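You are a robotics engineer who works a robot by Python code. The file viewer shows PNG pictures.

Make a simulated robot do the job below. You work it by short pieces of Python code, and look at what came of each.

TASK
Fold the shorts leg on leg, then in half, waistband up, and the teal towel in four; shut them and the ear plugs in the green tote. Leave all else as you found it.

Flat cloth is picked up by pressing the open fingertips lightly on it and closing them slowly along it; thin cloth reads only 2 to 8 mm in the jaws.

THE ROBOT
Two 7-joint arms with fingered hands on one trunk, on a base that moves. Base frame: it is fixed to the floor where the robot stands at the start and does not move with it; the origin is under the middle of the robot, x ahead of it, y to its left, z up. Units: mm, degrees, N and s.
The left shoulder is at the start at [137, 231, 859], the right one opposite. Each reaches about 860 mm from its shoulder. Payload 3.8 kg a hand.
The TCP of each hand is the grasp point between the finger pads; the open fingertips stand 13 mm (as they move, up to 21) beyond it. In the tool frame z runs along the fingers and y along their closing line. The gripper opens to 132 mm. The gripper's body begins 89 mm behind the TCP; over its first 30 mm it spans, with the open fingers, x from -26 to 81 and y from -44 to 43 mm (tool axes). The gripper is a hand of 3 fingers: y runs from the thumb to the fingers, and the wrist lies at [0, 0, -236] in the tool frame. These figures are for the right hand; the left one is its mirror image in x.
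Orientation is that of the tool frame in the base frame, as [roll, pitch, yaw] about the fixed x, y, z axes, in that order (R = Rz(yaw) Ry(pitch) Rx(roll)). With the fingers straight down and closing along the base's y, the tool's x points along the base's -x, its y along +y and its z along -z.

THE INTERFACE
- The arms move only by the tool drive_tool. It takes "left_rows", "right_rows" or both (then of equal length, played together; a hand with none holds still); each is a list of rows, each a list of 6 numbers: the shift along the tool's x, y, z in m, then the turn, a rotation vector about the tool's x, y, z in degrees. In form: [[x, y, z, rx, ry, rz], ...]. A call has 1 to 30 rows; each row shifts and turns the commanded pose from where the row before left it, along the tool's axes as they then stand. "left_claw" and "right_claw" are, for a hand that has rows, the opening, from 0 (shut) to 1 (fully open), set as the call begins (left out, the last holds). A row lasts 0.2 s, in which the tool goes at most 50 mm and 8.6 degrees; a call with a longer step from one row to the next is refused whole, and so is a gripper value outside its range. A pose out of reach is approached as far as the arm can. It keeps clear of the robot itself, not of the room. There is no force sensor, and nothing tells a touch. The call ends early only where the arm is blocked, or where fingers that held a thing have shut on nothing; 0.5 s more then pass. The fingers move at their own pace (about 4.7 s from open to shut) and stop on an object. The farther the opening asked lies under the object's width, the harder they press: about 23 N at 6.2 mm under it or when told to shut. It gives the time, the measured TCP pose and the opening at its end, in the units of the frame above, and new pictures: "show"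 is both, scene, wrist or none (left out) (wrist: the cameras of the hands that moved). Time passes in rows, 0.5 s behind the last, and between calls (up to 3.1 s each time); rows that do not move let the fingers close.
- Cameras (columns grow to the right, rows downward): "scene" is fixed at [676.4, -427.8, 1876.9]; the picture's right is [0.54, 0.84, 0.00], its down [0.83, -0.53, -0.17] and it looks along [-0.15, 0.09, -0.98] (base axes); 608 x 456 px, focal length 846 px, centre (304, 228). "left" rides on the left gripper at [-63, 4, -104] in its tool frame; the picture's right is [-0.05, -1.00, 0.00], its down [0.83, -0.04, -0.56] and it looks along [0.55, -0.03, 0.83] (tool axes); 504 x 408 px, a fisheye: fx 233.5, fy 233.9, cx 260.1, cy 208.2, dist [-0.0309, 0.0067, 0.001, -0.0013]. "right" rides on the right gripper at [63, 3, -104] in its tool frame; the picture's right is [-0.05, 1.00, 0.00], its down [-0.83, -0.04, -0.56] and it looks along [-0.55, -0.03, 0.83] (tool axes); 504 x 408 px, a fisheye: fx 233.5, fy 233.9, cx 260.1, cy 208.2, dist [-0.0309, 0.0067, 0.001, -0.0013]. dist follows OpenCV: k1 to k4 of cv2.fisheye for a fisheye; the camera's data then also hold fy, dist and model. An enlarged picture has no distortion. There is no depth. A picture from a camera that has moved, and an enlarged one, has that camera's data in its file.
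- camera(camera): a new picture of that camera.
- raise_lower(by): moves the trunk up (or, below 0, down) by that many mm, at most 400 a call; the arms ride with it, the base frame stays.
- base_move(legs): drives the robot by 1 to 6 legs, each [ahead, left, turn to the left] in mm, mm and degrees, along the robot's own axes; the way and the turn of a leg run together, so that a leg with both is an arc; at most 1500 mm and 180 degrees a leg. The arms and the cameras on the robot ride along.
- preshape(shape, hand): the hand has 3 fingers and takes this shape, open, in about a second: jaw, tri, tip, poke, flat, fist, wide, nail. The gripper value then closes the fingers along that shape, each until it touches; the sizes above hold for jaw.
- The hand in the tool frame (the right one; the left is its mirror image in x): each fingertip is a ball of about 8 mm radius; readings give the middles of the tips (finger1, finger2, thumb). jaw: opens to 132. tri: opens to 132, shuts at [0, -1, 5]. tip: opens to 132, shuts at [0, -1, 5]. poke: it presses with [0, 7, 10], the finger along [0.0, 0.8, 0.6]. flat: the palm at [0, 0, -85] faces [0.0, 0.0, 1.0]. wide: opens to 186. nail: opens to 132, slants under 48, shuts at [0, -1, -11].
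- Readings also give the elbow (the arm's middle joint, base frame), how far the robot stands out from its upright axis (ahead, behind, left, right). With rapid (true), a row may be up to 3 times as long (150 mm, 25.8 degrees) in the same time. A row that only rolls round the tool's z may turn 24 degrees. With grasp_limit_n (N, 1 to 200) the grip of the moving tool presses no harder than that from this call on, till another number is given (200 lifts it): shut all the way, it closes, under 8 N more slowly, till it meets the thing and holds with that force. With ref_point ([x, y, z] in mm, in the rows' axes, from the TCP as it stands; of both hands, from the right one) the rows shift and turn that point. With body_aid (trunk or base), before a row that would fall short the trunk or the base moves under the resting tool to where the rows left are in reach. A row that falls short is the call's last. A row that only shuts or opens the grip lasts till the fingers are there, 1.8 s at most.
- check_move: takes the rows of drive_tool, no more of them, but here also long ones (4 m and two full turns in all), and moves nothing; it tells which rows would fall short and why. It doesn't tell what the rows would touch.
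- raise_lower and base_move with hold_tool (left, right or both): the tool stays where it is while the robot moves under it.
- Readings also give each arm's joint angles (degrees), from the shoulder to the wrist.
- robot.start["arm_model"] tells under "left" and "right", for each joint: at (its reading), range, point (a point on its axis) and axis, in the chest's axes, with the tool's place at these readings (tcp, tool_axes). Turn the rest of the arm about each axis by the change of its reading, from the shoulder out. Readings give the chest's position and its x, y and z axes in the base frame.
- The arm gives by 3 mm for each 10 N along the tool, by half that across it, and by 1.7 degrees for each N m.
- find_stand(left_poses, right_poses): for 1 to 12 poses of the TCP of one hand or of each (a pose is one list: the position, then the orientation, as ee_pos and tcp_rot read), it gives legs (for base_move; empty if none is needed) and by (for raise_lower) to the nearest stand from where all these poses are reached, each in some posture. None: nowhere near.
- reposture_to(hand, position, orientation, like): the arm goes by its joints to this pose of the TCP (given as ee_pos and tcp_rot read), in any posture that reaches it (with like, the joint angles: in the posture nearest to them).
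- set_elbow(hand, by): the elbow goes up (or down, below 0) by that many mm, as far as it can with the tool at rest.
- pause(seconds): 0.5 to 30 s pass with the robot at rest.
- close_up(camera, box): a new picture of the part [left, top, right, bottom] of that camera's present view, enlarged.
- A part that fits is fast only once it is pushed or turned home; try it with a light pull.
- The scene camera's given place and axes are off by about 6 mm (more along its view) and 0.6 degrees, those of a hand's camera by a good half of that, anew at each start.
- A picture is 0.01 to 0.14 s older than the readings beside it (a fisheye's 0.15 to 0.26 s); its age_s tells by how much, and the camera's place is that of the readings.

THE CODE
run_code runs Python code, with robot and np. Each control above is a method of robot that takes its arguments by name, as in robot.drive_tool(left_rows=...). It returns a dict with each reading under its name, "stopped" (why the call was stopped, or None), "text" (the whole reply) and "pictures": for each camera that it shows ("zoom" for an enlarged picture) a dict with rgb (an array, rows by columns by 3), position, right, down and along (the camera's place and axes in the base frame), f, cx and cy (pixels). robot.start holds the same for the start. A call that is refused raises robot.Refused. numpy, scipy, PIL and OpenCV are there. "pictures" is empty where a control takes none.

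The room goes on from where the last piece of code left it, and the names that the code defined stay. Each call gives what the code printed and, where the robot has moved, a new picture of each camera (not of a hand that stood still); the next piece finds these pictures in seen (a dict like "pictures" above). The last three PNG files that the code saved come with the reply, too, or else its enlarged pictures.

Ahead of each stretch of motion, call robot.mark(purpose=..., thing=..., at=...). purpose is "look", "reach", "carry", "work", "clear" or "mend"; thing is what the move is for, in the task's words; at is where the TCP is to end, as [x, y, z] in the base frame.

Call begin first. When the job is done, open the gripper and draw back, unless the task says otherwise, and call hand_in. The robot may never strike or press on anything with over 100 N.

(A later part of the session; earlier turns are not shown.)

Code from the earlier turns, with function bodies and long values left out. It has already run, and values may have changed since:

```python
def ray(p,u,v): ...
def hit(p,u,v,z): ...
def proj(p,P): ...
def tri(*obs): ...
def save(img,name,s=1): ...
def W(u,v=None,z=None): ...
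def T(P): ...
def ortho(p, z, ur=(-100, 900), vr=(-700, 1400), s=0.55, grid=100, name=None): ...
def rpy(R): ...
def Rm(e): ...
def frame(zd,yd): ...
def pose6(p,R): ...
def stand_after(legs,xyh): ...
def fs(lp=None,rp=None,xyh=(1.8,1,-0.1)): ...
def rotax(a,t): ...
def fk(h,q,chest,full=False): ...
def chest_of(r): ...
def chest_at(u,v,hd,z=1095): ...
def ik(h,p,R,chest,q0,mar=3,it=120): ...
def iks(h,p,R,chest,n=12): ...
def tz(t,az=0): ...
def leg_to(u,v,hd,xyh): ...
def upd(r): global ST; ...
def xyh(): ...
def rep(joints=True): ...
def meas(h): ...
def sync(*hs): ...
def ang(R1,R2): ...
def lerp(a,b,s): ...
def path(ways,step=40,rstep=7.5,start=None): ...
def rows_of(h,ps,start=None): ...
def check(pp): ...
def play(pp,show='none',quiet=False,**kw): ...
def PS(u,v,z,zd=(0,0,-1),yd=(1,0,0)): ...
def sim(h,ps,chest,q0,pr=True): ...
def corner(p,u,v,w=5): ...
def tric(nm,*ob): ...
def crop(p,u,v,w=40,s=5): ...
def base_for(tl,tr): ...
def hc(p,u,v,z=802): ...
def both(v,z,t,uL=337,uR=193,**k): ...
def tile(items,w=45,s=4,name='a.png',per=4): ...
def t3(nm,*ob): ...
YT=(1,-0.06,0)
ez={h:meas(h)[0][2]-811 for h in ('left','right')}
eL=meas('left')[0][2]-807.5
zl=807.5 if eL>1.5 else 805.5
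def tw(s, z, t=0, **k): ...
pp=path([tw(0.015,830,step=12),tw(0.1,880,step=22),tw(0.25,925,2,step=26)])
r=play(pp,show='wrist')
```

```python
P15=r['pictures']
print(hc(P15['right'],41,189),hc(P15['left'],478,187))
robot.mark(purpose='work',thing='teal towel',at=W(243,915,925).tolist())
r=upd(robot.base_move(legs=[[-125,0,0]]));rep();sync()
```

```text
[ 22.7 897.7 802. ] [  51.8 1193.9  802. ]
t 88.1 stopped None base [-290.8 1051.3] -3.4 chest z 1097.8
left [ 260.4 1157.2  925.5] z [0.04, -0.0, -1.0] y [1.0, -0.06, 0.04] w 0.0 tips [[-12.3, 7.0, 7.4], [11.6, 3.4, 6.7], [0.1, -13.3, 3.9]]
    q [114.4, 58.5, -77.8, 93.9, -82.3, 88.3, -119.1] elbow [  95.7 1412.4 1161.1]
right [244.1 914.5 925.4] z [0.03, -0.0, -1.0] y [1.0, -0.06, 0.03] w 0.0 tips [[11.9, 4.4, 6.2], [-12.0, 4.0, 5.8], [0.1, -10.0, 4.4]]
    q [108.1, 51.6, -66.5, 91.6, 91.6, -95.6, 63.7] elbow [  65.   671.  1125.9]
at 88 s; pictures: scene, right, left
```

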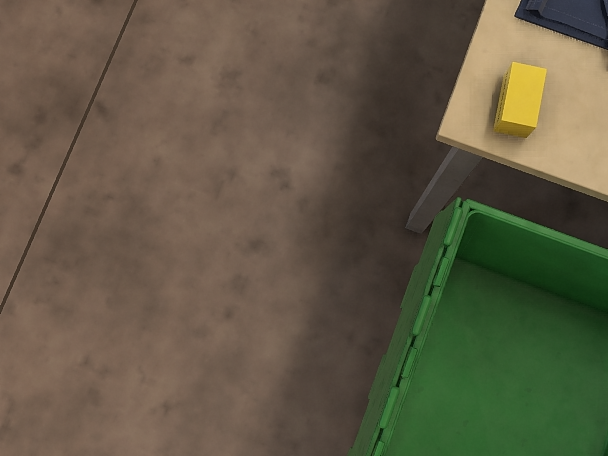

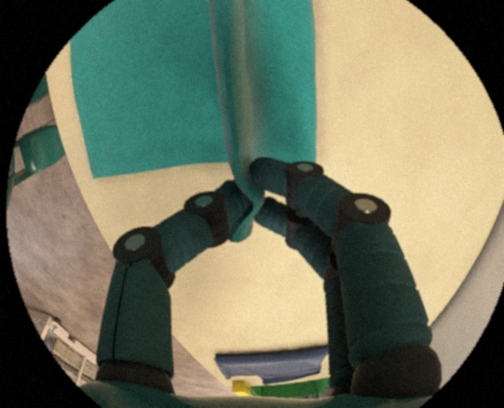

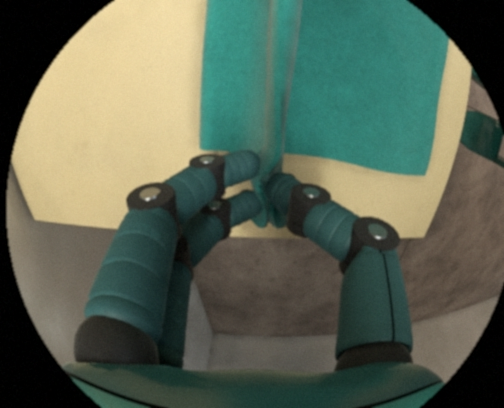

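```python
P16=dict(seen)
cR=hc(P16['right'],93,177);cL=hc(P16['left'],427,174);print(cR,cL)
eR=np.array([cR[0]+46,cR[1]+23]);eL=np.array([cL[0]+43,cL[1]-25]);print(eR,eL,np.linalg.norm(eR-eL))
def tw2(du,z,t=0,**k): return dict(left=PS(eL[0]+du,eL[1]-du*0.07,z,tz(t),YT),right=PS(eR[0]+du,eR[1]-du*0.07,z,tz(t),YT),**k)
pp=path([tw2(85,910,3,step=28),tw2(28,865,3,step=22),tw2(3,832,2,step=14),tw2(0,825,1,step=8)])
check(pp)
robot.mark(purpose='work',thing='teal towel',at=pp['right'][-1][0].tolist())
r=play(pp,show='wrist');rep()
```

```text
[ 30.3 898.7 802. ] [  56.7 1191.4  802. ]
[ 76.3 921.7] [  99.7 1166.4] 245.82995545486722
every row is in reach
left fingertips at the last pose, as now bent (base frame): [[-110.0, 866.0, 818.0], [-126.0, 884.0, 819.0], [-133.0, 865.0, 821.0]]
right fingertips at the last pose, as now bent (base frame): [[5.0, 676.0, 819.0], [19.0, 656.0, 819.0], [-1.0, 658.0, 821.0]]
left err [-1.3 -0.6  1. ] 0.3
right err [-0.7  0.6  0.7] 0.4
t 94.2 stopped None base [-291.  1051.3] -3.4 chest z 1098.4
left [  98.5 1165.9  826. ] z [0.02, -0.0, -1.0] y [1.0, -0.06, 0.02] w 0.0 tips [[-12.3, 7.0, 7.4], [11.6, 3.4, 6.7], [0.1, -13.3, 3.9]]
    q [103.5, 65.1, -82.1, 130.3, -95.3, 78.9, -91.0] elbow [  75.4 1458.5 1121.1]
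right [ 75.6 922.4 825.7] z [0.02, 0.0, -1.0] y [1.0, -0.06, 0.02] w 0.0 tips [[11.9, 4.4, 6.2], [-12.0, 4.0, 5.8], [0.1, -10.0, 4.4]]
    q [94.8, 57.6, -70.6, 129.5, 81.7, -88.5, 92.8] elbow [  36.2  625.3 1073. ]
at 94 s; pictures: scene, right, left
```

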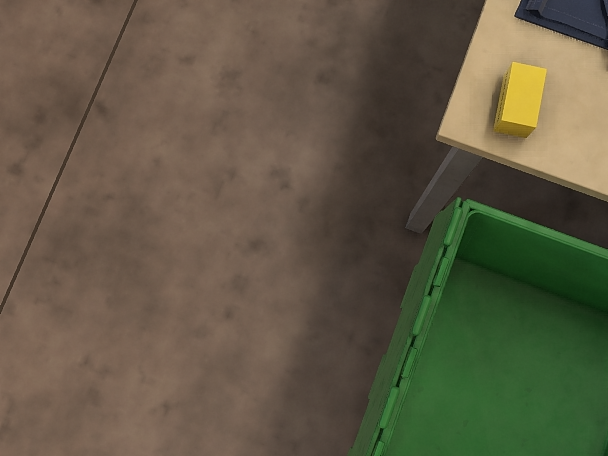

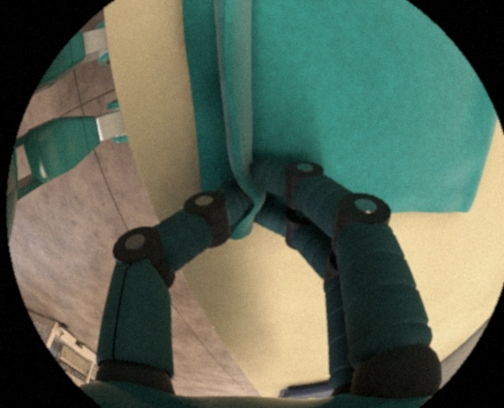

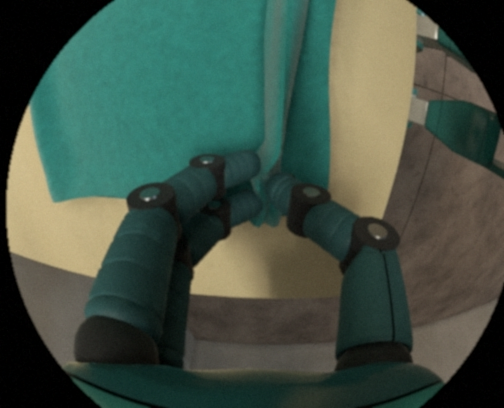

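```python
def tw3(du,z,t=0,**k): return dict(left=PS(eL[0]+du,eL[1]-du*0.07,z-3,tz(t),YT),right=PS(eR[0]+du,eR[1]-du*0.07,z,tz(t),YT),**k)
pp=path([tw3(0,824,0,n=7)])
r=play(pp,show='wrist',left_claw=0.4,right_claw=0.4);rep(False)
```

```text
left err [-1.1  0.5  0.1] 0.1
right err [-1.2  0.1 -0.3] 0.3
t 95.8 stopped None base [-291.  1051.3] -3.4 chest z 1098.4
left [  98.6 1166.9  821.1] z [0.0, -0.0, -1.0] y [1.0, -0.06, 0.0] w 52.9 tips [[-12.0, 34.0, 4.9], [11.7, 33.7, 4.9], [-0.4, -35.6, 3.6]]
right [ 75.1 921.9 823.7] z [0.0, 0.0, -1.0] y [1.0, -0.06, 0.0] w 52.9 tips [[11.6, 33.9, 4.9], [-12.6, 33.8, 5.8], [0.2, -36.6, 3.8]]
at 96 s; pictures: scene, right, left
```

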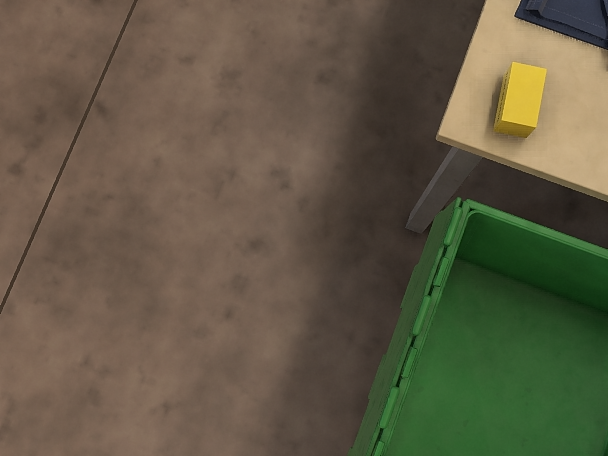

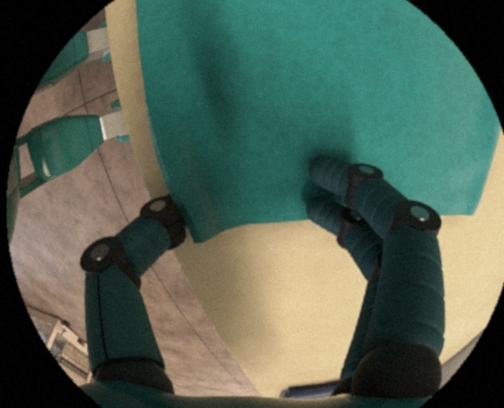

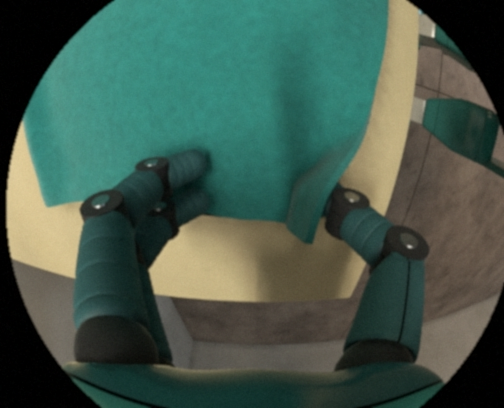

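```python
robot.mark(purpose='clear',thing='teal towel',at=W(50,930,880).tolist())
pp=path([tw3(-36,826,2,step=12),tw3(-36,860,3,step=20),
         dict(left=PS(150,1170,905,tz(3),(0.75,0.66,0)),right=PS(55,990,905,tz(5),(0.75,0.66,0)))])
check(pp)
r=play(pp,show='wrist');rep()
P17=r['pictures'];L17=P17['left'];R17=P17['right']
a=ortho(L17,804,ur=(-50,400),vr=(800,1350),s=1);b=ortho(R17,804,ur=(-50,400),vr=(800,1350),s=1)
save(np.hstack([a,b]),'a.png')
```

```text
every row is in reach
left fingertips at the last pose, as now bent (base frame): [[-66.0, 936.0, 902.0], [-90.0, 941.0, 901.0], [-92.0, 870.0, 899.0]]
right fingertips at the last pose, as now bent (base frame): [[-56.0, 741.0, 902.0], [-32.0, 736.0, 902.0], [-57.0, 670.0, 899.0]]
left err [-1.1  0.2  0.1] 0.2
right err [-0.8 -0.3  0.5] 0.2
t 98.7 stopped None base [-291.  1051.3] -3.4 chest z 1098.6
left [ 148.9 1170.2  905.1] z [0.05, 0.0, -1.0] y [0.75, 0.66, 0.04] w 52.9 tips [[-12.1, 35.5, 4.8], [11.7, 33.7, 4.9], [-0.4, -35.6, 3.6]]
    q [111.8, 67.9, -77.3, 122.0, -84.2, 84.6, -55.8] elbow [  68.9 1459.7 1163.1]
right [ 54.2 989.7 905.5] z [0.09, -0.0, -1.0] y [0.75, 0.66, 0.06] w 52.9 tips [[11.6, 33.9, 4.9], [-12.6, 33.8, 5.8], [0.2, -36.6, 3.8]]
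    q [107.8, 46.7, -66.5, 130.1, 90.5, -95.2, 61.8] elbow [  75.4  694.6 1118. ]
at 99 s; pictures: scene, right, left, a.png
```

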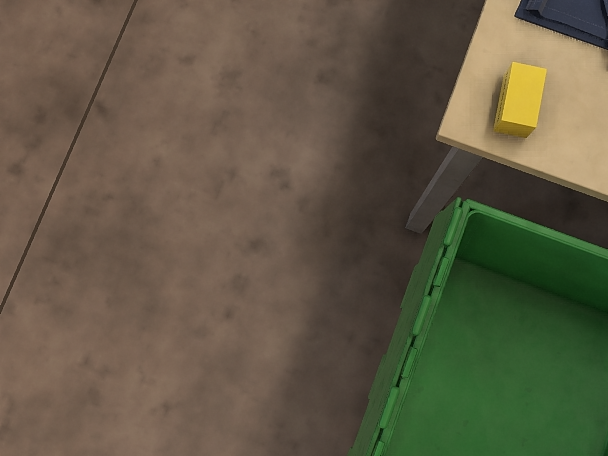

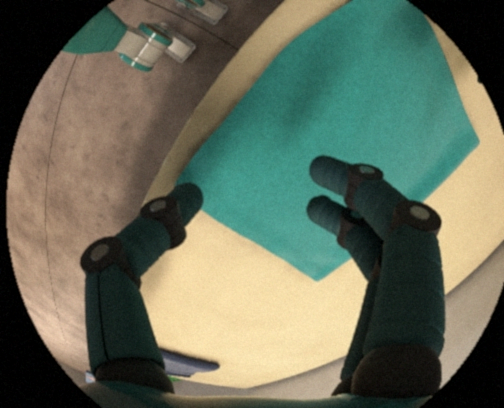

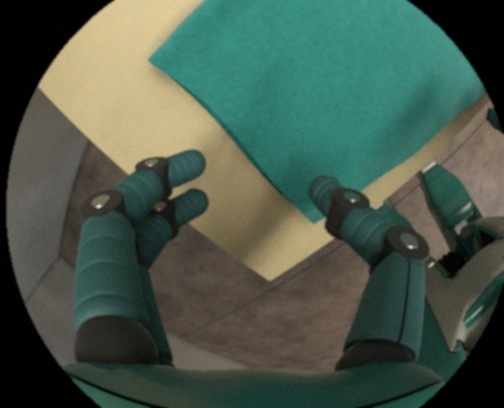

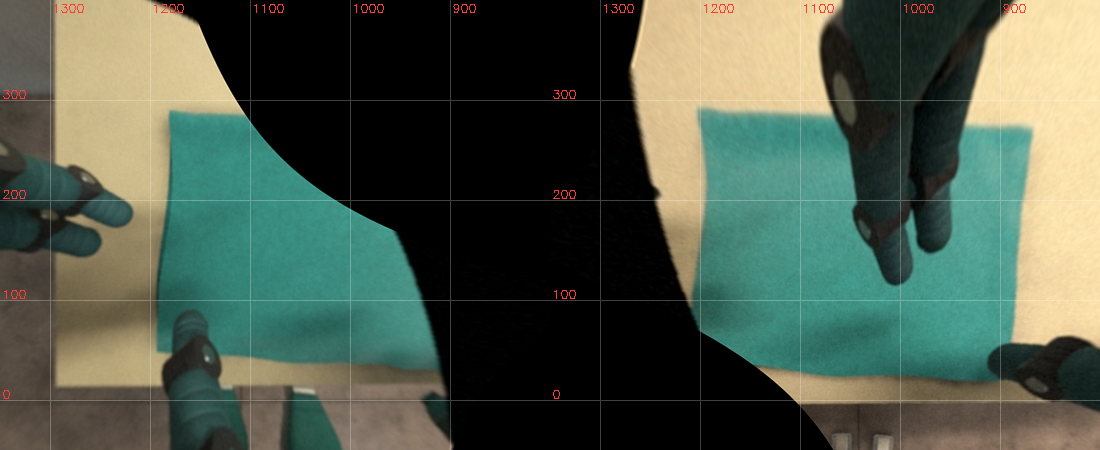

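```python
Y2=(0.06,1,0)
hov=dict(left=PS(260,1162,868,tz(1,-90),Y2),right=PS(74,1173,868,tz(1,-90),Y2))
check(path([hov,dict(left=PS(260,1162,811,tz(1,-90),Y2),right=PS(74,1173,811,tz(1,-90),Y2)),dict(left=PS(252,1030,900,tz(1,-90),Y2),right=PS(62,1040,900,tz(1,-90),Y2)),dict(left=PS(245,920,828,tz(3,-90),Y2),right=PS(50,935,828,tz(3,-90),Y2)),dict(left=PS(243,880,830,tz(6,-90),Y2),right=PS(48,895,830,tz(6,-90),Y2))],step=49))
robot.mark(purpose='reach',thing='teal towel',at=hov['right'][0].tolist())
r=play(path([hov]),show='wrist',left_claw=0.32,right_claw=0.32);rep()
P18=r['pictures'];L18=P18['left'];R18=P18['right']
a=ortho(L18,803,ur=(-50,400),vr=(800,1350),s=1);b=ortho(R18,803,ur=(-50,400),vr=(800,1350),s=1)
save(np.hstack([a,b]),'a.png')
```

```text
every row is in reach
left fingertips at the last pose, as now bent (base frame): [[156.0, 767.0, 821.0], [137.0, 753.0, 821.0], [186.0, 702.0, 829.0]]
right fingertips at the last pose, as now bent (base frame): [[-27.0, 646.0, 822.0], [-7.0, 659.0, 821.0], [22.0, 595.0, 831.0]]
left err [-0.8  0.2 -0.9] 0.3
right err [-0.2  0.1 -0.3] 0.4
t 100.6 stopped None base [-291.  1051.3] -3.4 chest z 1097.8
left [ 259.2 1162.2  867.1] z [-0.0, -0.01, -1.0] y [0.06, 1.0, -0.01] w 43.4 tips [[-12.2, 28.4, 5.0], [11.8, 29.2, 4.4], [-0.1, -30.2, 4.3]]
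    q [109.5, 57.5, -80.8, 93.0, -84.0, 82.8, -30.7] elbow [  99.  1415.1 1135. ]
right [  73.8 1173.1  867.7] z [0.0, -0.02, -1.0] y [0.06, 1.0, -0.02] w 42.6 tips [[12.1, 29.4, 4.9], [-11.6, 29.0, 5.0], [-0.1, -30.2, 4.4]]
    q [114.1, 13.8, -72.9, 92.7, 88.3, -93.0, 12.8] elbow [  91.4  880.2 1096.9]
at 101 s; pictures: scene, right, left, a.png
```

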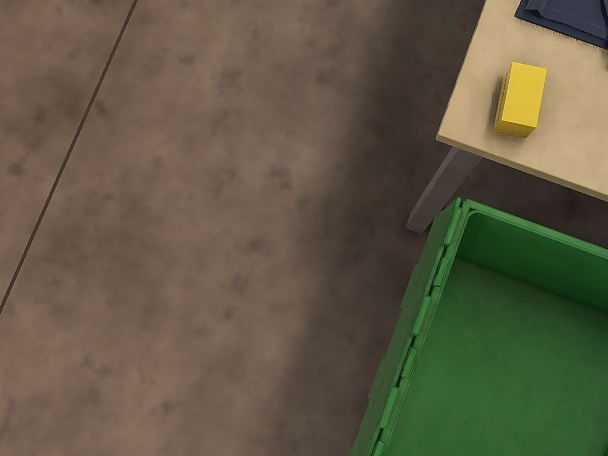

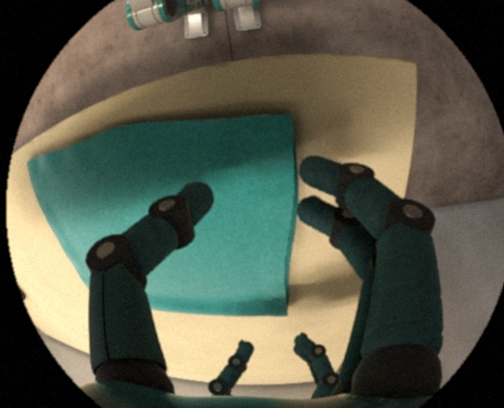

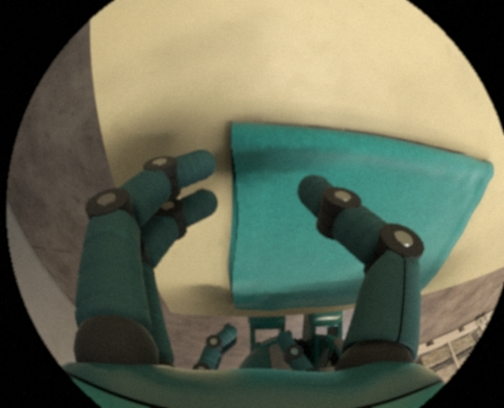

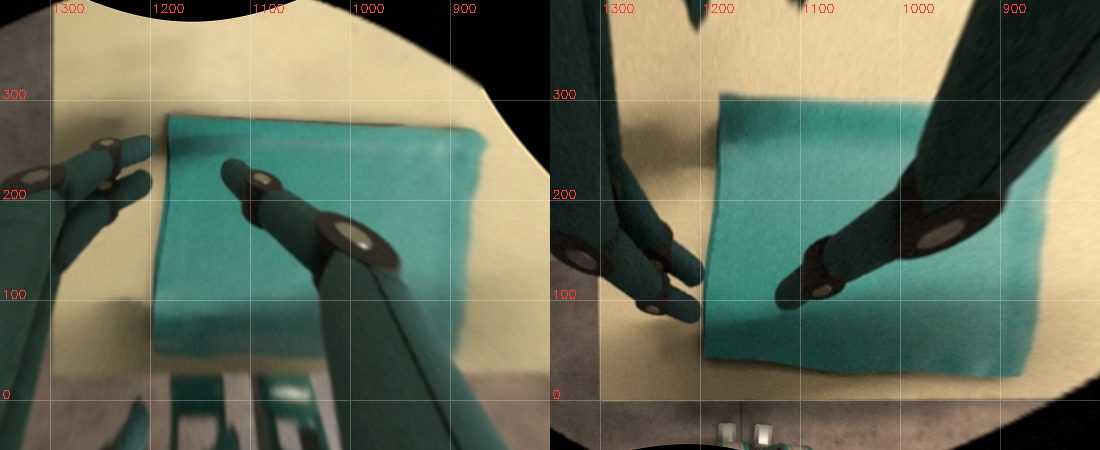

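```python
robot.mark(purpose='reach',thing='teal towel',at=W(73,1179,811).tolist())
pp=path([dict(left=PS(259,1164,826,tz(2,-90),Y2),right=PS(73,1179,828,tz(2,-90),Y2),step=22),dict(left=PS(259,1164,809.5,tz(2,-90),Y2),right=PS(73,1179,811.5,tz(2,-90),Y2),step=6)])
r=play(pp,show='wrist');rep(False)
```

```text
left err [-1.  -0.5  3. ] 0.4
right err [-0.6  0.1  3.5] 0.4
t 102.1 stopped None base [-291.  1051.3] -3.4 chest z 1098.1
left [ 258.  1163.5  812.5] z [0.0, -0.04, -1.0] y [0.06, 1.0, -0.04] w 42.4 tips [[-12.2, 28.4, 5.0], [11.8, 29.2, 4.4], [0.2, -29.5, 4.3]]
right [  72.4 1179.1  815. ] z [0.01, -0.04, -1.0] y [0.06, 1.0, -0.04] w 43.4 tips [[12.1, 29.4, 4.9], [-11.6, 29.0, 5.0], [-0.1, -30.2, 4.4]]
at 102 s; pictures: scene, right, left
```

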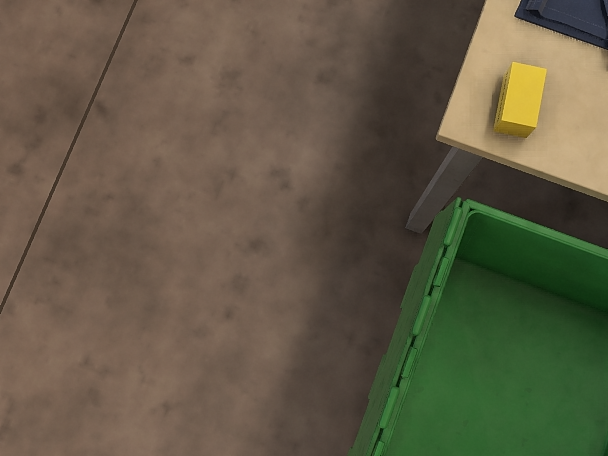

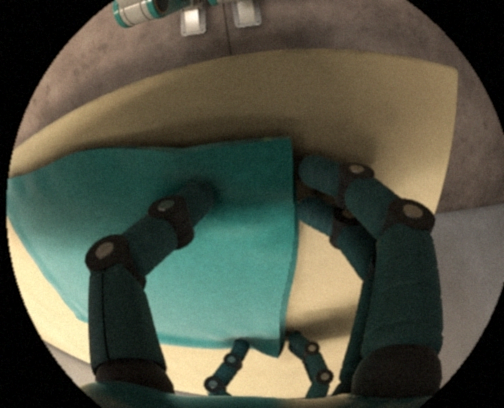

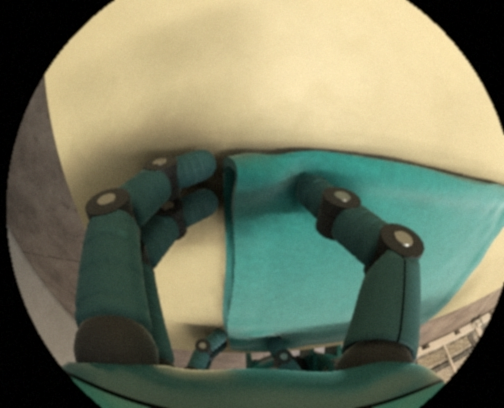

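```python
robot.mark(purpose='work',thing='teal towel',at=W(72,1160,812).tolist())
pp=path([dict(left=PS(259,1162,809.8,tz(2,-90),Y2),right=PS(73,1177,812,tz(2,-90),Y2),n=1),dict(left=PS(258,1145,810,tz(2,-90),Y2),right=PS(72,1160,812,tz(2,-90),Y2),n=6),dict(n=3)])
r=play(pp,left_claw=0,right_claw=0);rep(False)
a=robot.close_up(camera='right',box=[180,110,330,260])['pictures']['zoom'];b=robot.close_up(camera='left',box=[180,110,330,260])['pictures']['zoom']
```

```text
left err [-1.1 -0.6  3.3] 0.3
right err [0.2 0.5 3.3] 0.3
t 104.6 stopped None base [-291.1 1051.2] -3.4 chest z 1097.6
left [ 256.9 1144.4  813.3] z [0.0, -0.04, -1.0] y [0.06, 1.0, -0.04] w 5.5 tips [[-11.6, 7.2, 4.5], [13.2, 5.5, 3.7], [0.1, -11.9, 2.9]]
right [  72.2 1160.5  815.3] z [0.0, -0.04, -1.0] y [0.06, 1.0, -0.04] w 6.8 tips [[11.7, 4.2, 4.6], [-11.4, 6.4, 6.0], [0.2, -14.7, 3.4]]
at 105 s; pictures: scene, right, left, 141_zoom.png, 142_zoom.png
```

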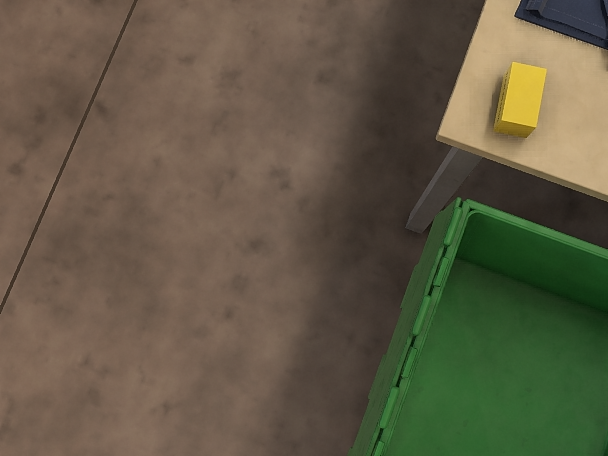

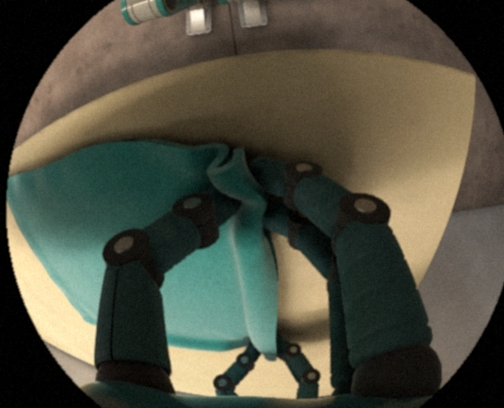

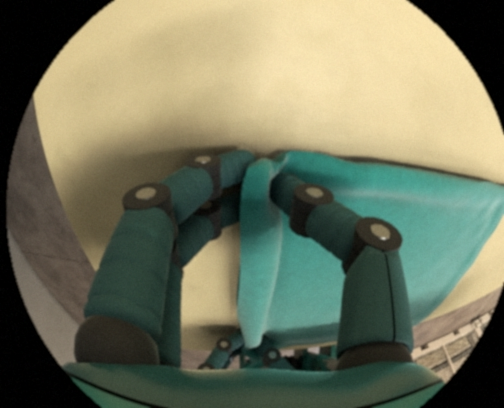

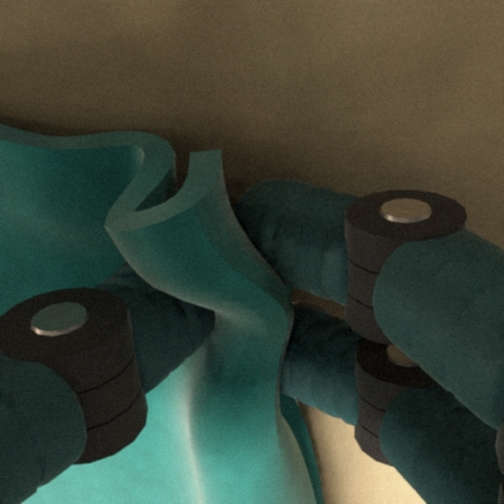

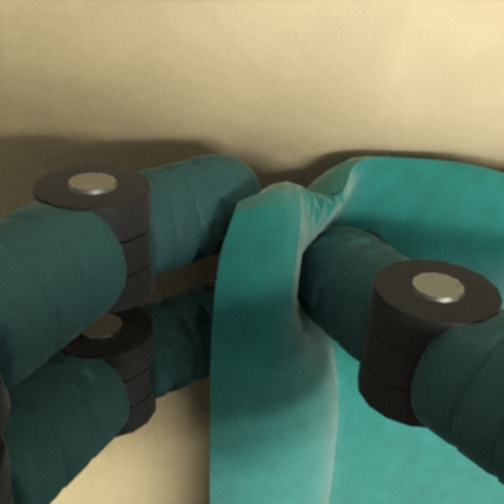

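```python
gL=np.array([258,1145.]);gR=np.array([72,1160.]);eL=np.array([243,918.]);eR=np.array([55,936.])
def tw(s,z,t=2,**k): return dict(left=PS(*(gL+(eL-gL)*s),z-2,tz(t,-90),Y2),right=PS(*(gR+(eR-gR)*s),z,tz(t,-90),Y2),**k)
robot.mark(purpose='work',thing='teal towel',at=W(55,936,832).tolist())
pp=path([tw(0.03,832,step=11),tw(0.18,876,step=20),tw(0.4,902,step=22),tw(0.6,902,step=24)])
r=play(pp,show='wrist');rep(False);P19=r['pictures']
a=ortho(P19['left'],805,ur=(-50,400),vr=(750,1300),s=1);b=ortho(P19['right'],805,ur=(-50,400),vr=(750,1300),s=1)
save(np.hstack([a,b]),'a.png')
```

```text
left err [-2.2 -0.5 -0.1] 0.2
right err [-0.3 -0.8  0.8] 0.2
t 107.1 stopped None base [-291.1 1051.2] -3.4 chest z 1099.1
left [ 246.8 1008.3  899.9] z [-0.0, -0.03, -1.0] y [0.06, 1.0, -0.03] w 4.3 tips [[-11.6, 7.2, 4.5], [13.2, 5.5, 3.7], [0.1, -11.9, 2.9]]
right [  61.5 1024.8  902.8] z [0.0, -0.03, -1.0] y [0.06, 1.0, -0.03] w 5.5 tips [[11.7, 4.2, 4.6], [-12.3, 5.2, 5.6], [-0.2, -13.8, 2.6]]
at 107 s; pictures: scene, right, left, a.png
```

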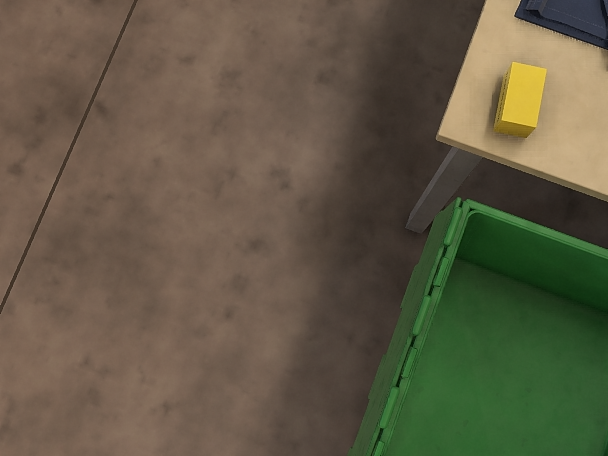

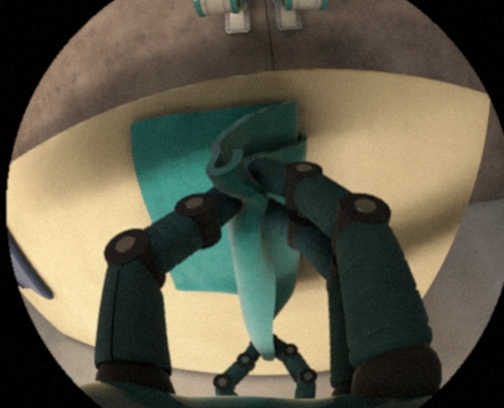

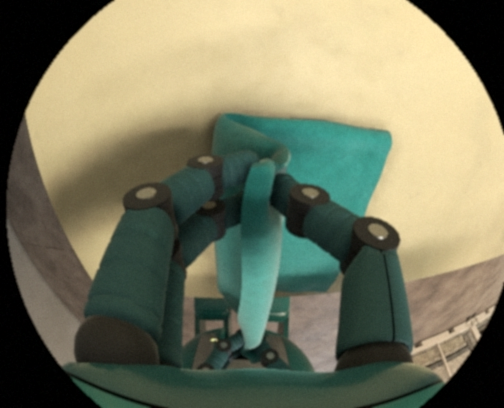

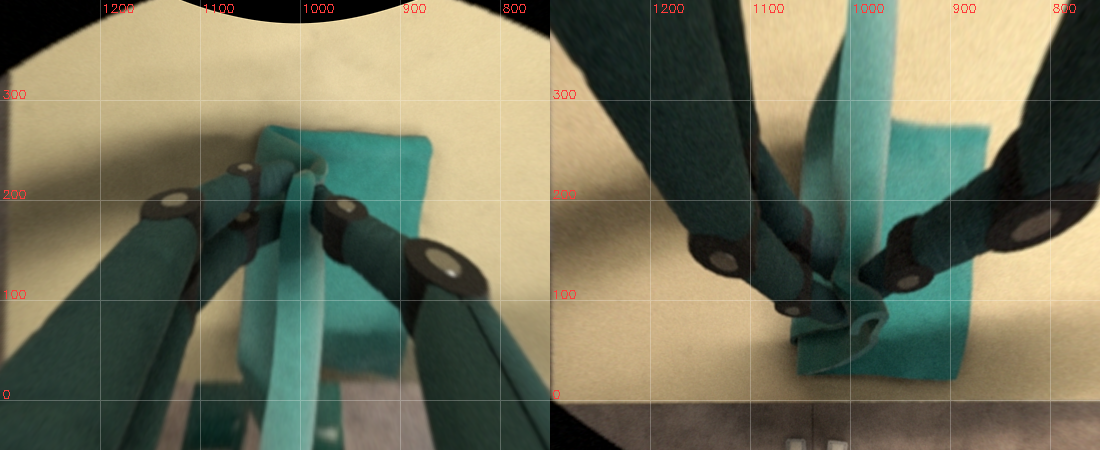

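```python
eL=np.array([242,917.]);eR=np.array([54,934.])
pp=path([tw(0.84,876,3,step=22),tw(0.97,843,3,step=15),tw(1,833,3,step=8)])
r=play(pp)
pp=path([tw(1,832,3,n=7)])
r=play(pp,show='wrist',left_claw=0.42,right_claw=0.42);rep()
```

```text
left err [-2.  -0.2  0.1] 0.4
right err [ 0.1 -0.1  1. ] 0.1
left err [-0.6  0.7 -0.1] 0.4
right err [-0.7  0.5  0.6] 0.1
t 115.3 stopped None base [-291.  1051.3] -3.4 chest z 1099.1
left [241.4 917.7 829.9] z [0.0, -0.05, -1.0] y [0.06, 1.0, -0.05] w 55.8 tips [[-11.7, 35.5, 5.2], [12.0, 35.0, 5.4], [-0.1, -37.5, 4.2]]
    q [114.1, 18.0, -81.9, 61.5, -86.3, 80.4, -22.5] elbow [ 116.6 1198.7 1100.9]
right [ 53.3 934.5 832.6] z [-0.0, -0.05, -1.0] y [0.06, 1.0, -0.05] w 55.6 tips [[11.5, 35.6, 5.1], [-11.3, 35.1, 5.3], [-0.2, -36.5, 3.3]]
    q [97.9, 53.5, -72.3, 130.9, 84.1, -91.8, 8.7] elbow [  51.1  647.9 1078. ]
at 115 s; pictures: scene, right, left
```

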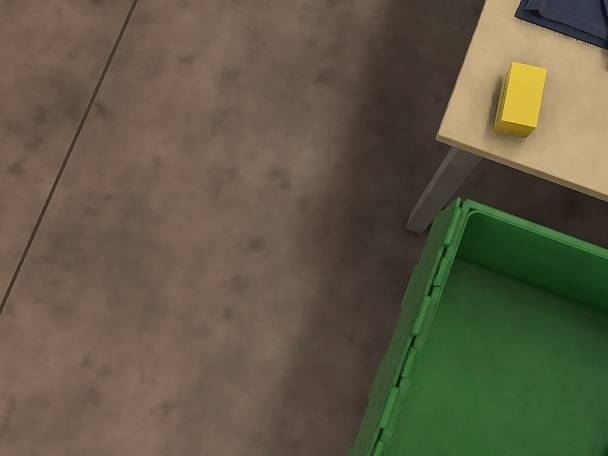

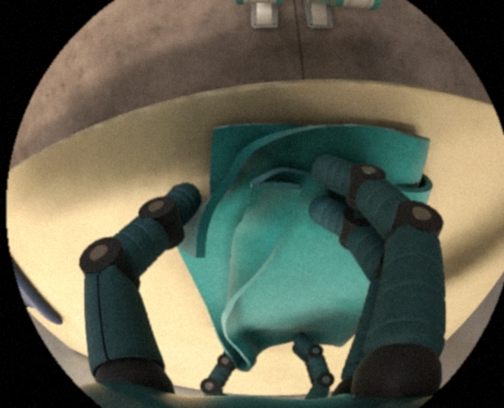

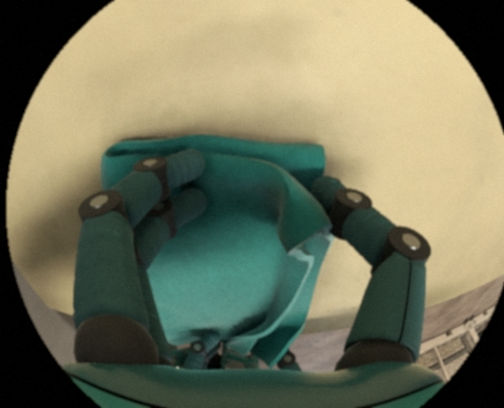

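```python
def tw4(dv,z,t,**k): return dict(left=PS(eL[0]+dv*0.06,eL[1]+dv,z-2,tz(t,-90),Y2),right=PS(eR[0]+dv*0.06,eR[1]+dv,z,tz(t,-90),Y2),**k)
pp=path([tw4(-12,836,3,n=1),tw4(-55,836,5,step=12),tw4(-50,870,5,step=18),tw4(10,900,3,step=35)])
check(pp)
robot.mark(purpose='clear',thing='teal towel',at=pp['right'][-1][0].tolist())
r=play(pp,show='wrist');rep(False);P20=r['pictures']
a=ortho(P20['left'],810,ur=(-30,330),vr=(800,1150),s=1.6,grid=50);b=ortho(P20['right'],810,ur=(-30,330),vr=(800,1150),s=1.6,grid=50)
save(np.hstack([a,b]),'a.png')
```

```text
every row is in reach
left fingertips at the last pose, as now bent (base frame): [[127.0, 804.0, 891.0], [107.0, 791.0, 891.0], [158.0, 738.0, 896.0]]
right fingertips at the last pose, as now bent (base frame): [[-53.0, 691.0, 894.0], [-33.0, 704.0, 894.0], [-2.0, 638.0, 899.0]]
left err [-1.4 -0.5 -0.6] 0.2
right err [-0.7  0.   1.5] 0.2
t 117.7 stopped None base [-291.  1051.2] -3.4 chest z 1097.5
left [241.2 926.5 897.4] z [0.0, -0.05, -1.0] y [0.06, 1.0, -0.05] w 55.9 tips [[-12.0, 35.9, 4.9], [11.7, 36.0, 4.9], [-0.1, -37.5, 4.2]]
right [ 53.9 944.  901.5] z [0.0, -0.05, -1.0] y [0.06, 1.0, -0.05] w 55.8 tips [[11.5, 35.6, 5.1], [-12.0, 36.4, 4.4], [-0.2, -36.5, 3.3]]
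at 118 s; pictures: scene, right, left, a.png
```

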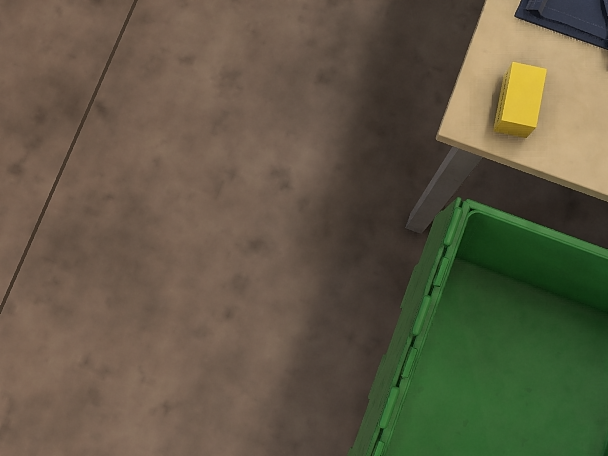

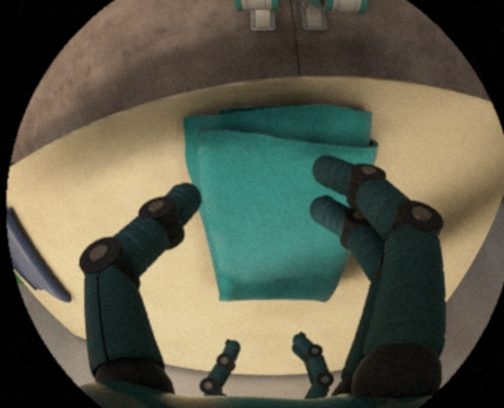

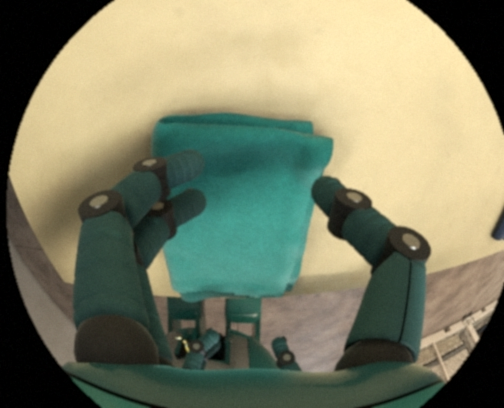

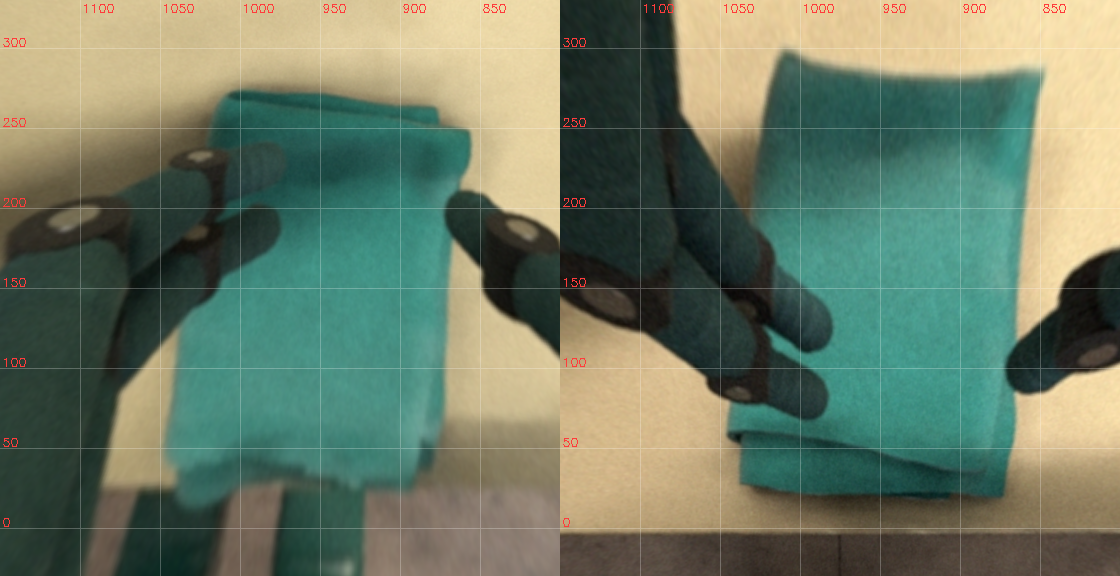

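```python
a=robot.close_up(camera='right',box=[170,70,400,300])['pictures']['zoom'];b=robot.close_up(camera='left',box=[130,90,360,320])['pictures']['zoom']
save(np.clip(np.hstack([a['rgb'],b['rgb']])*1.25,0,255),'a.png',1.4)
R20=P20['right'];L20=P20['left']
t3('far fold',(R20,331,299),(L20,158,122));t3('far top free',(R20,219,300),(L20,332,138));t3('near fold',(R20,371,112),(L20,184,302))
```

```text
far fold [ 271.6 1009.4  821.9] [5. 5.]
far top free [254.  861.7 829.6] [2.9 2.9]
near fold [  26.1 1033.5  819.4] [0.1 0.1]
at 118 s; pictures: a.png
```

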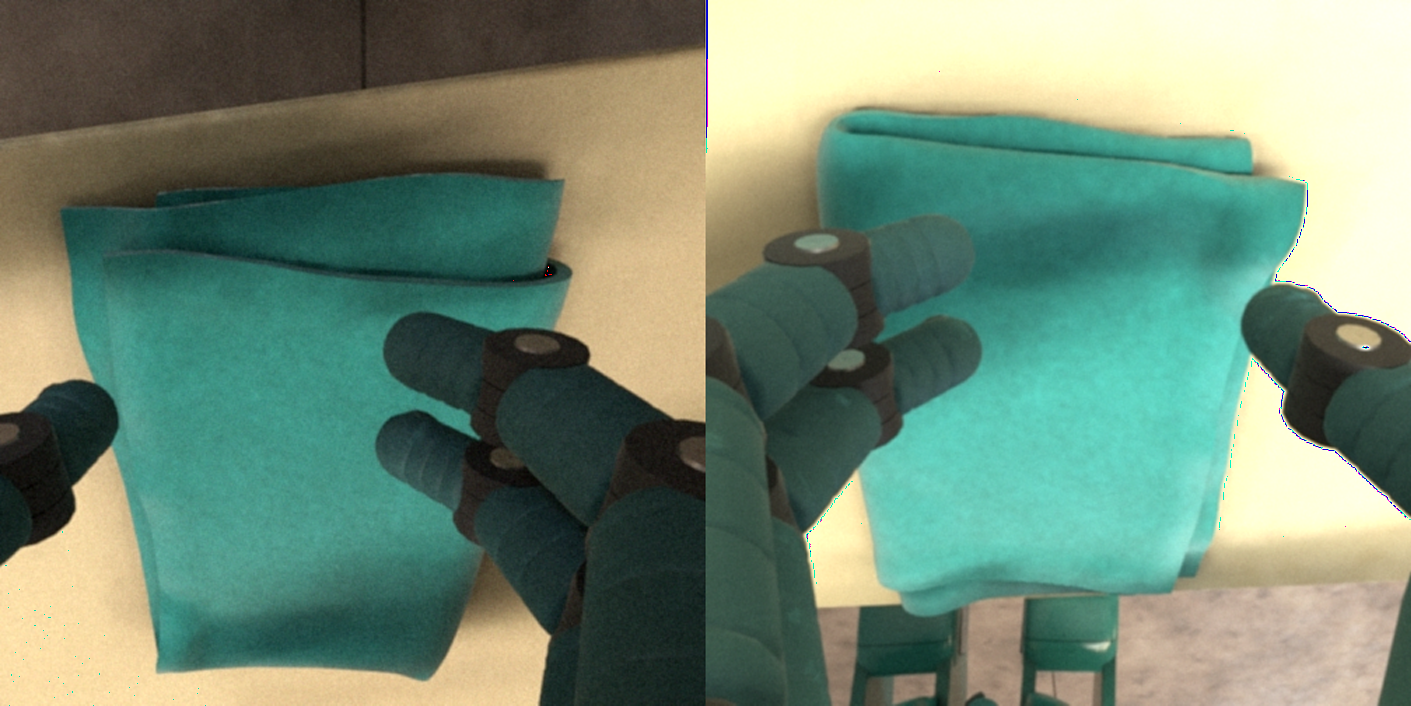

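```python
Y3=(0.09,1,0)
hov=dict(left=PS(222,1010,868,tz(3,-90),Y3),right=PS(90,1021,868,tz(3,-90),Y3))
check(path([hov,dict(left=PS(222,1010,811,tz(3,-90),Y3),right=PS(90,1021,811,tz(3,-90),Y3)),dict(left=PS(222,930,920,tz(3,-90),Y3),right=PS(90,940,920,tz(3,-90),Y3)),dict(left=PS(222,930,990,tz(3,-90),Y3),right=PS(90,940,990,tz(3,-90),Y3))],step=49))
robot.mark(purpose='reach',thing='teal towel',at=hov['right'][0].tolist())
r=play(path([hov],step=30),show='wrist',left_claw=0.36,right_claw=0.36);rep()
P21=r['pictures']
a=ortho(P21['left'],812,ur=(-30,330),vr=(800,1150),s=1.6,grid=50);b=ortho(P21['right'],812,ur=(-30,330),vr=(800,1150),s=1.6,grid=50)
save(np.hstack([a,b]),'a.png')
```

```text
every row is in reach
left fingertips at the last pose, as now bent (base frame): [[110.0, 795.0, 983.0], [90.0, 783.0, 983.0], [139.0, 728.0, 988.0]]
right fingertips at the last pose, as now bent (base frame): [[-22.0, 711.0, 984.0], [-2.0, 724.0, 985.0], [27.0, 656.0, 989.0]]
left err [-1.1  0.5  0.4] 0.3
right err [-0.2  0.9  0.6] 0.3
t 119.0 stopped None base [-291.  1051.3] -3.4 chest z 1098.9
left [ 220.9 1010.5  868.4] z [0.0, -0.05, -1.0] y [0.09, 0.99, -0.05] w 46.2 tips [[-11.6, 30.6, 6.2], [12.3, 31.8, 5.0], [0.1, -31.8, 4.0]]
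    q [113.9, 37.8, -80.6, 87.2, -84.9, 81.6, -17.7] elbow [ 126.3 1306.  1129.9]
right [  89.8 1021.9  868.6] z [0.0, -0.06, -1.0] y [0.09, 0.99, -0.06] w 47.2 tips [[11.9, 32.4, 4.9], [-12.4, 31.1, 5.0], [-0.4, -33.6, 4.3]]
    q [107.4, 38.6, -72.0, 114.5, 89.5, -94.4, 10.5] elbow [  88.5  736.3 1100. ]
at 119 s; pictures: scene, right, left, a.png
```

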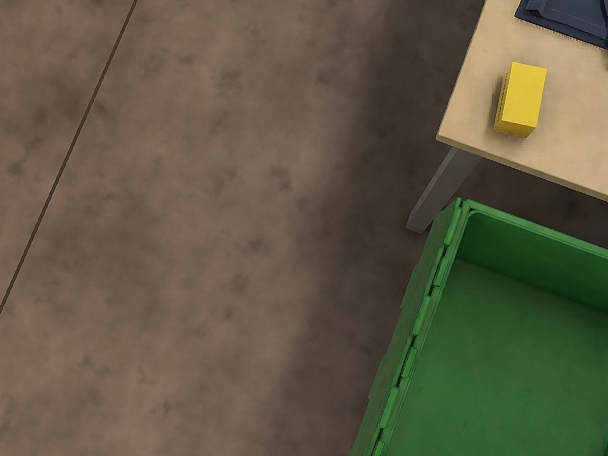

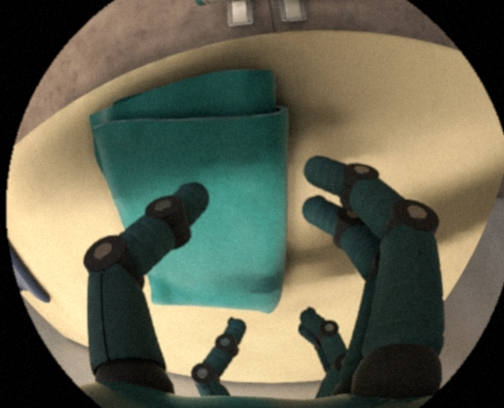

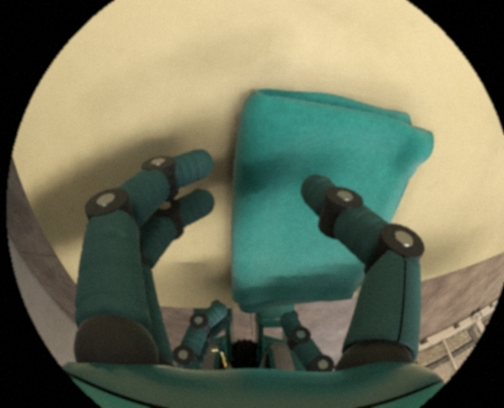

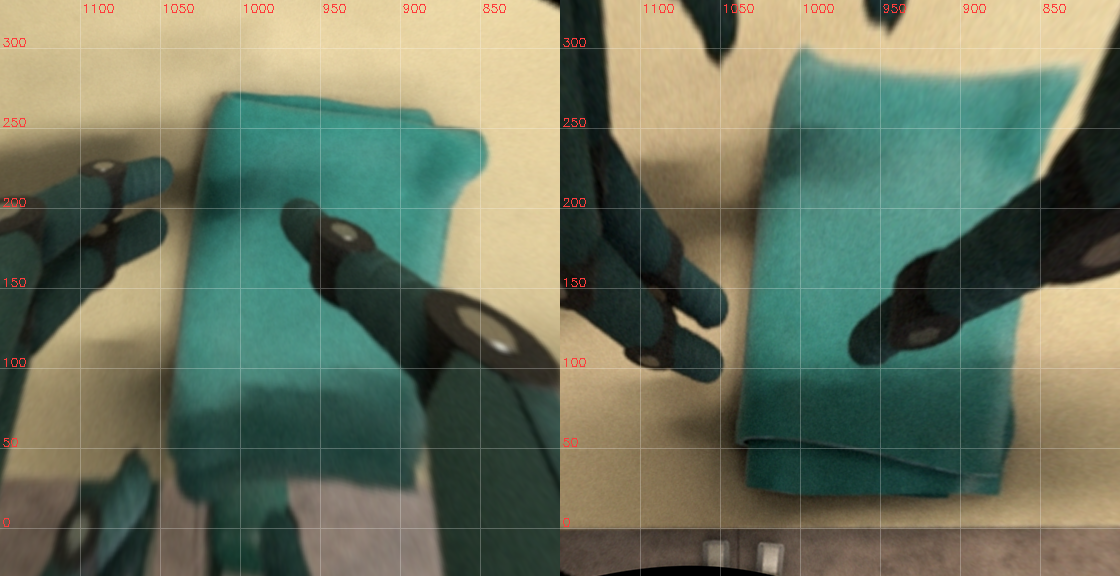

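```python
pp=path([dict(left=PS(223,1007,835,tz(5,-90),Y3),right=PS(90,1019,837,tz(5,-90),Y3),step=18),dict(left=PS(223,1007,811,tz(5,-90),Y3),right=PS(90,1019,813.5,tz(5,-90),Y3),step=6)])
robot.mark(purpose='reach',thing='teal towel',at=pp['right'][-1][0].tolist())
r=play(pp,show='wrist');rep(False)
save(np.hstack([r['pictures']['right']['rgb'],r['pictures']['left']['rgb']]),'a.png')
pp=path([dict(left=PS(223,1005,811,tz(5,-90),Y3),right=PS(90,1017,813.5,tz(5,-90),Y3),n=1),dict(left=PS(221.5,989,810,tz(4,-90),Y3),right=PS(88.5,1001,812.5,tz(4,-90),Y3),n=6),dict(n=3)])
r=play(pp,left_claw=0,right_claw=0);rep(False)
a=robot.close_up(camera='right',box=[170,90,350,270])['pictures']['zoom'];b=robot.close_up(camera='left',box=[170,90,350,270])['pictures']['zoom']
save(np.hstack([a['rgb'],b['rgb']]),'b.png')
```

```text
left err [-0.8 -0.7  4.1] 0.6
right err [-0.3  0.9  4.4] 0.7
t 120.5 stopped None base [-291.  1051.3] -3.4 chest z 1098.3
left [ 222.2 1006.3  815.1] z [0.0, -0.1, -1.0] y [0.09, 0.99, -0.1] w 47.1 tips [[-11.8, 31.5, 6.4], [12.3, 31.8, 5.0], [0.1, -31.8, 4.0]]
right [  89.7 1019.9  817.9] z [0.01, -0.1, -1.0] y [0.09, 0.99, -0.1] w 48.1 tips [[11.9, 32.4, 4.9], [-12.4, 31.1, 5.0], [-0.4, -33.6, 4.3]]
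left err [-1.2 -0.5  5.8] 0.7
right err [0.5 1.9 6.1] 0.6
t 123.0 stopped None base [-291.  1051.3] -3.4 chest z 1098.1
left [220.3 988.5 815.8] z [0.0, -0.08, -1.0] y [0.09, 0.99, -0.08] w 13.7 tips [[-12.7, 9.9, 6.2], [12.1, 9.6, 6.2], [0.5, -19.9, 3.4]]
right [  89.  1002.9  818.6] z [0.01, -0.08, -1.0] y [0.09, 0.99, -0.07] w 12.0 tips [[11.9, 5.4, 5.8], [-11.3, 4.3, 5.8], [-0.7, -23.1, 3.0]]
at 123 s; pictures: scene, right, left, a.png, b.png
```

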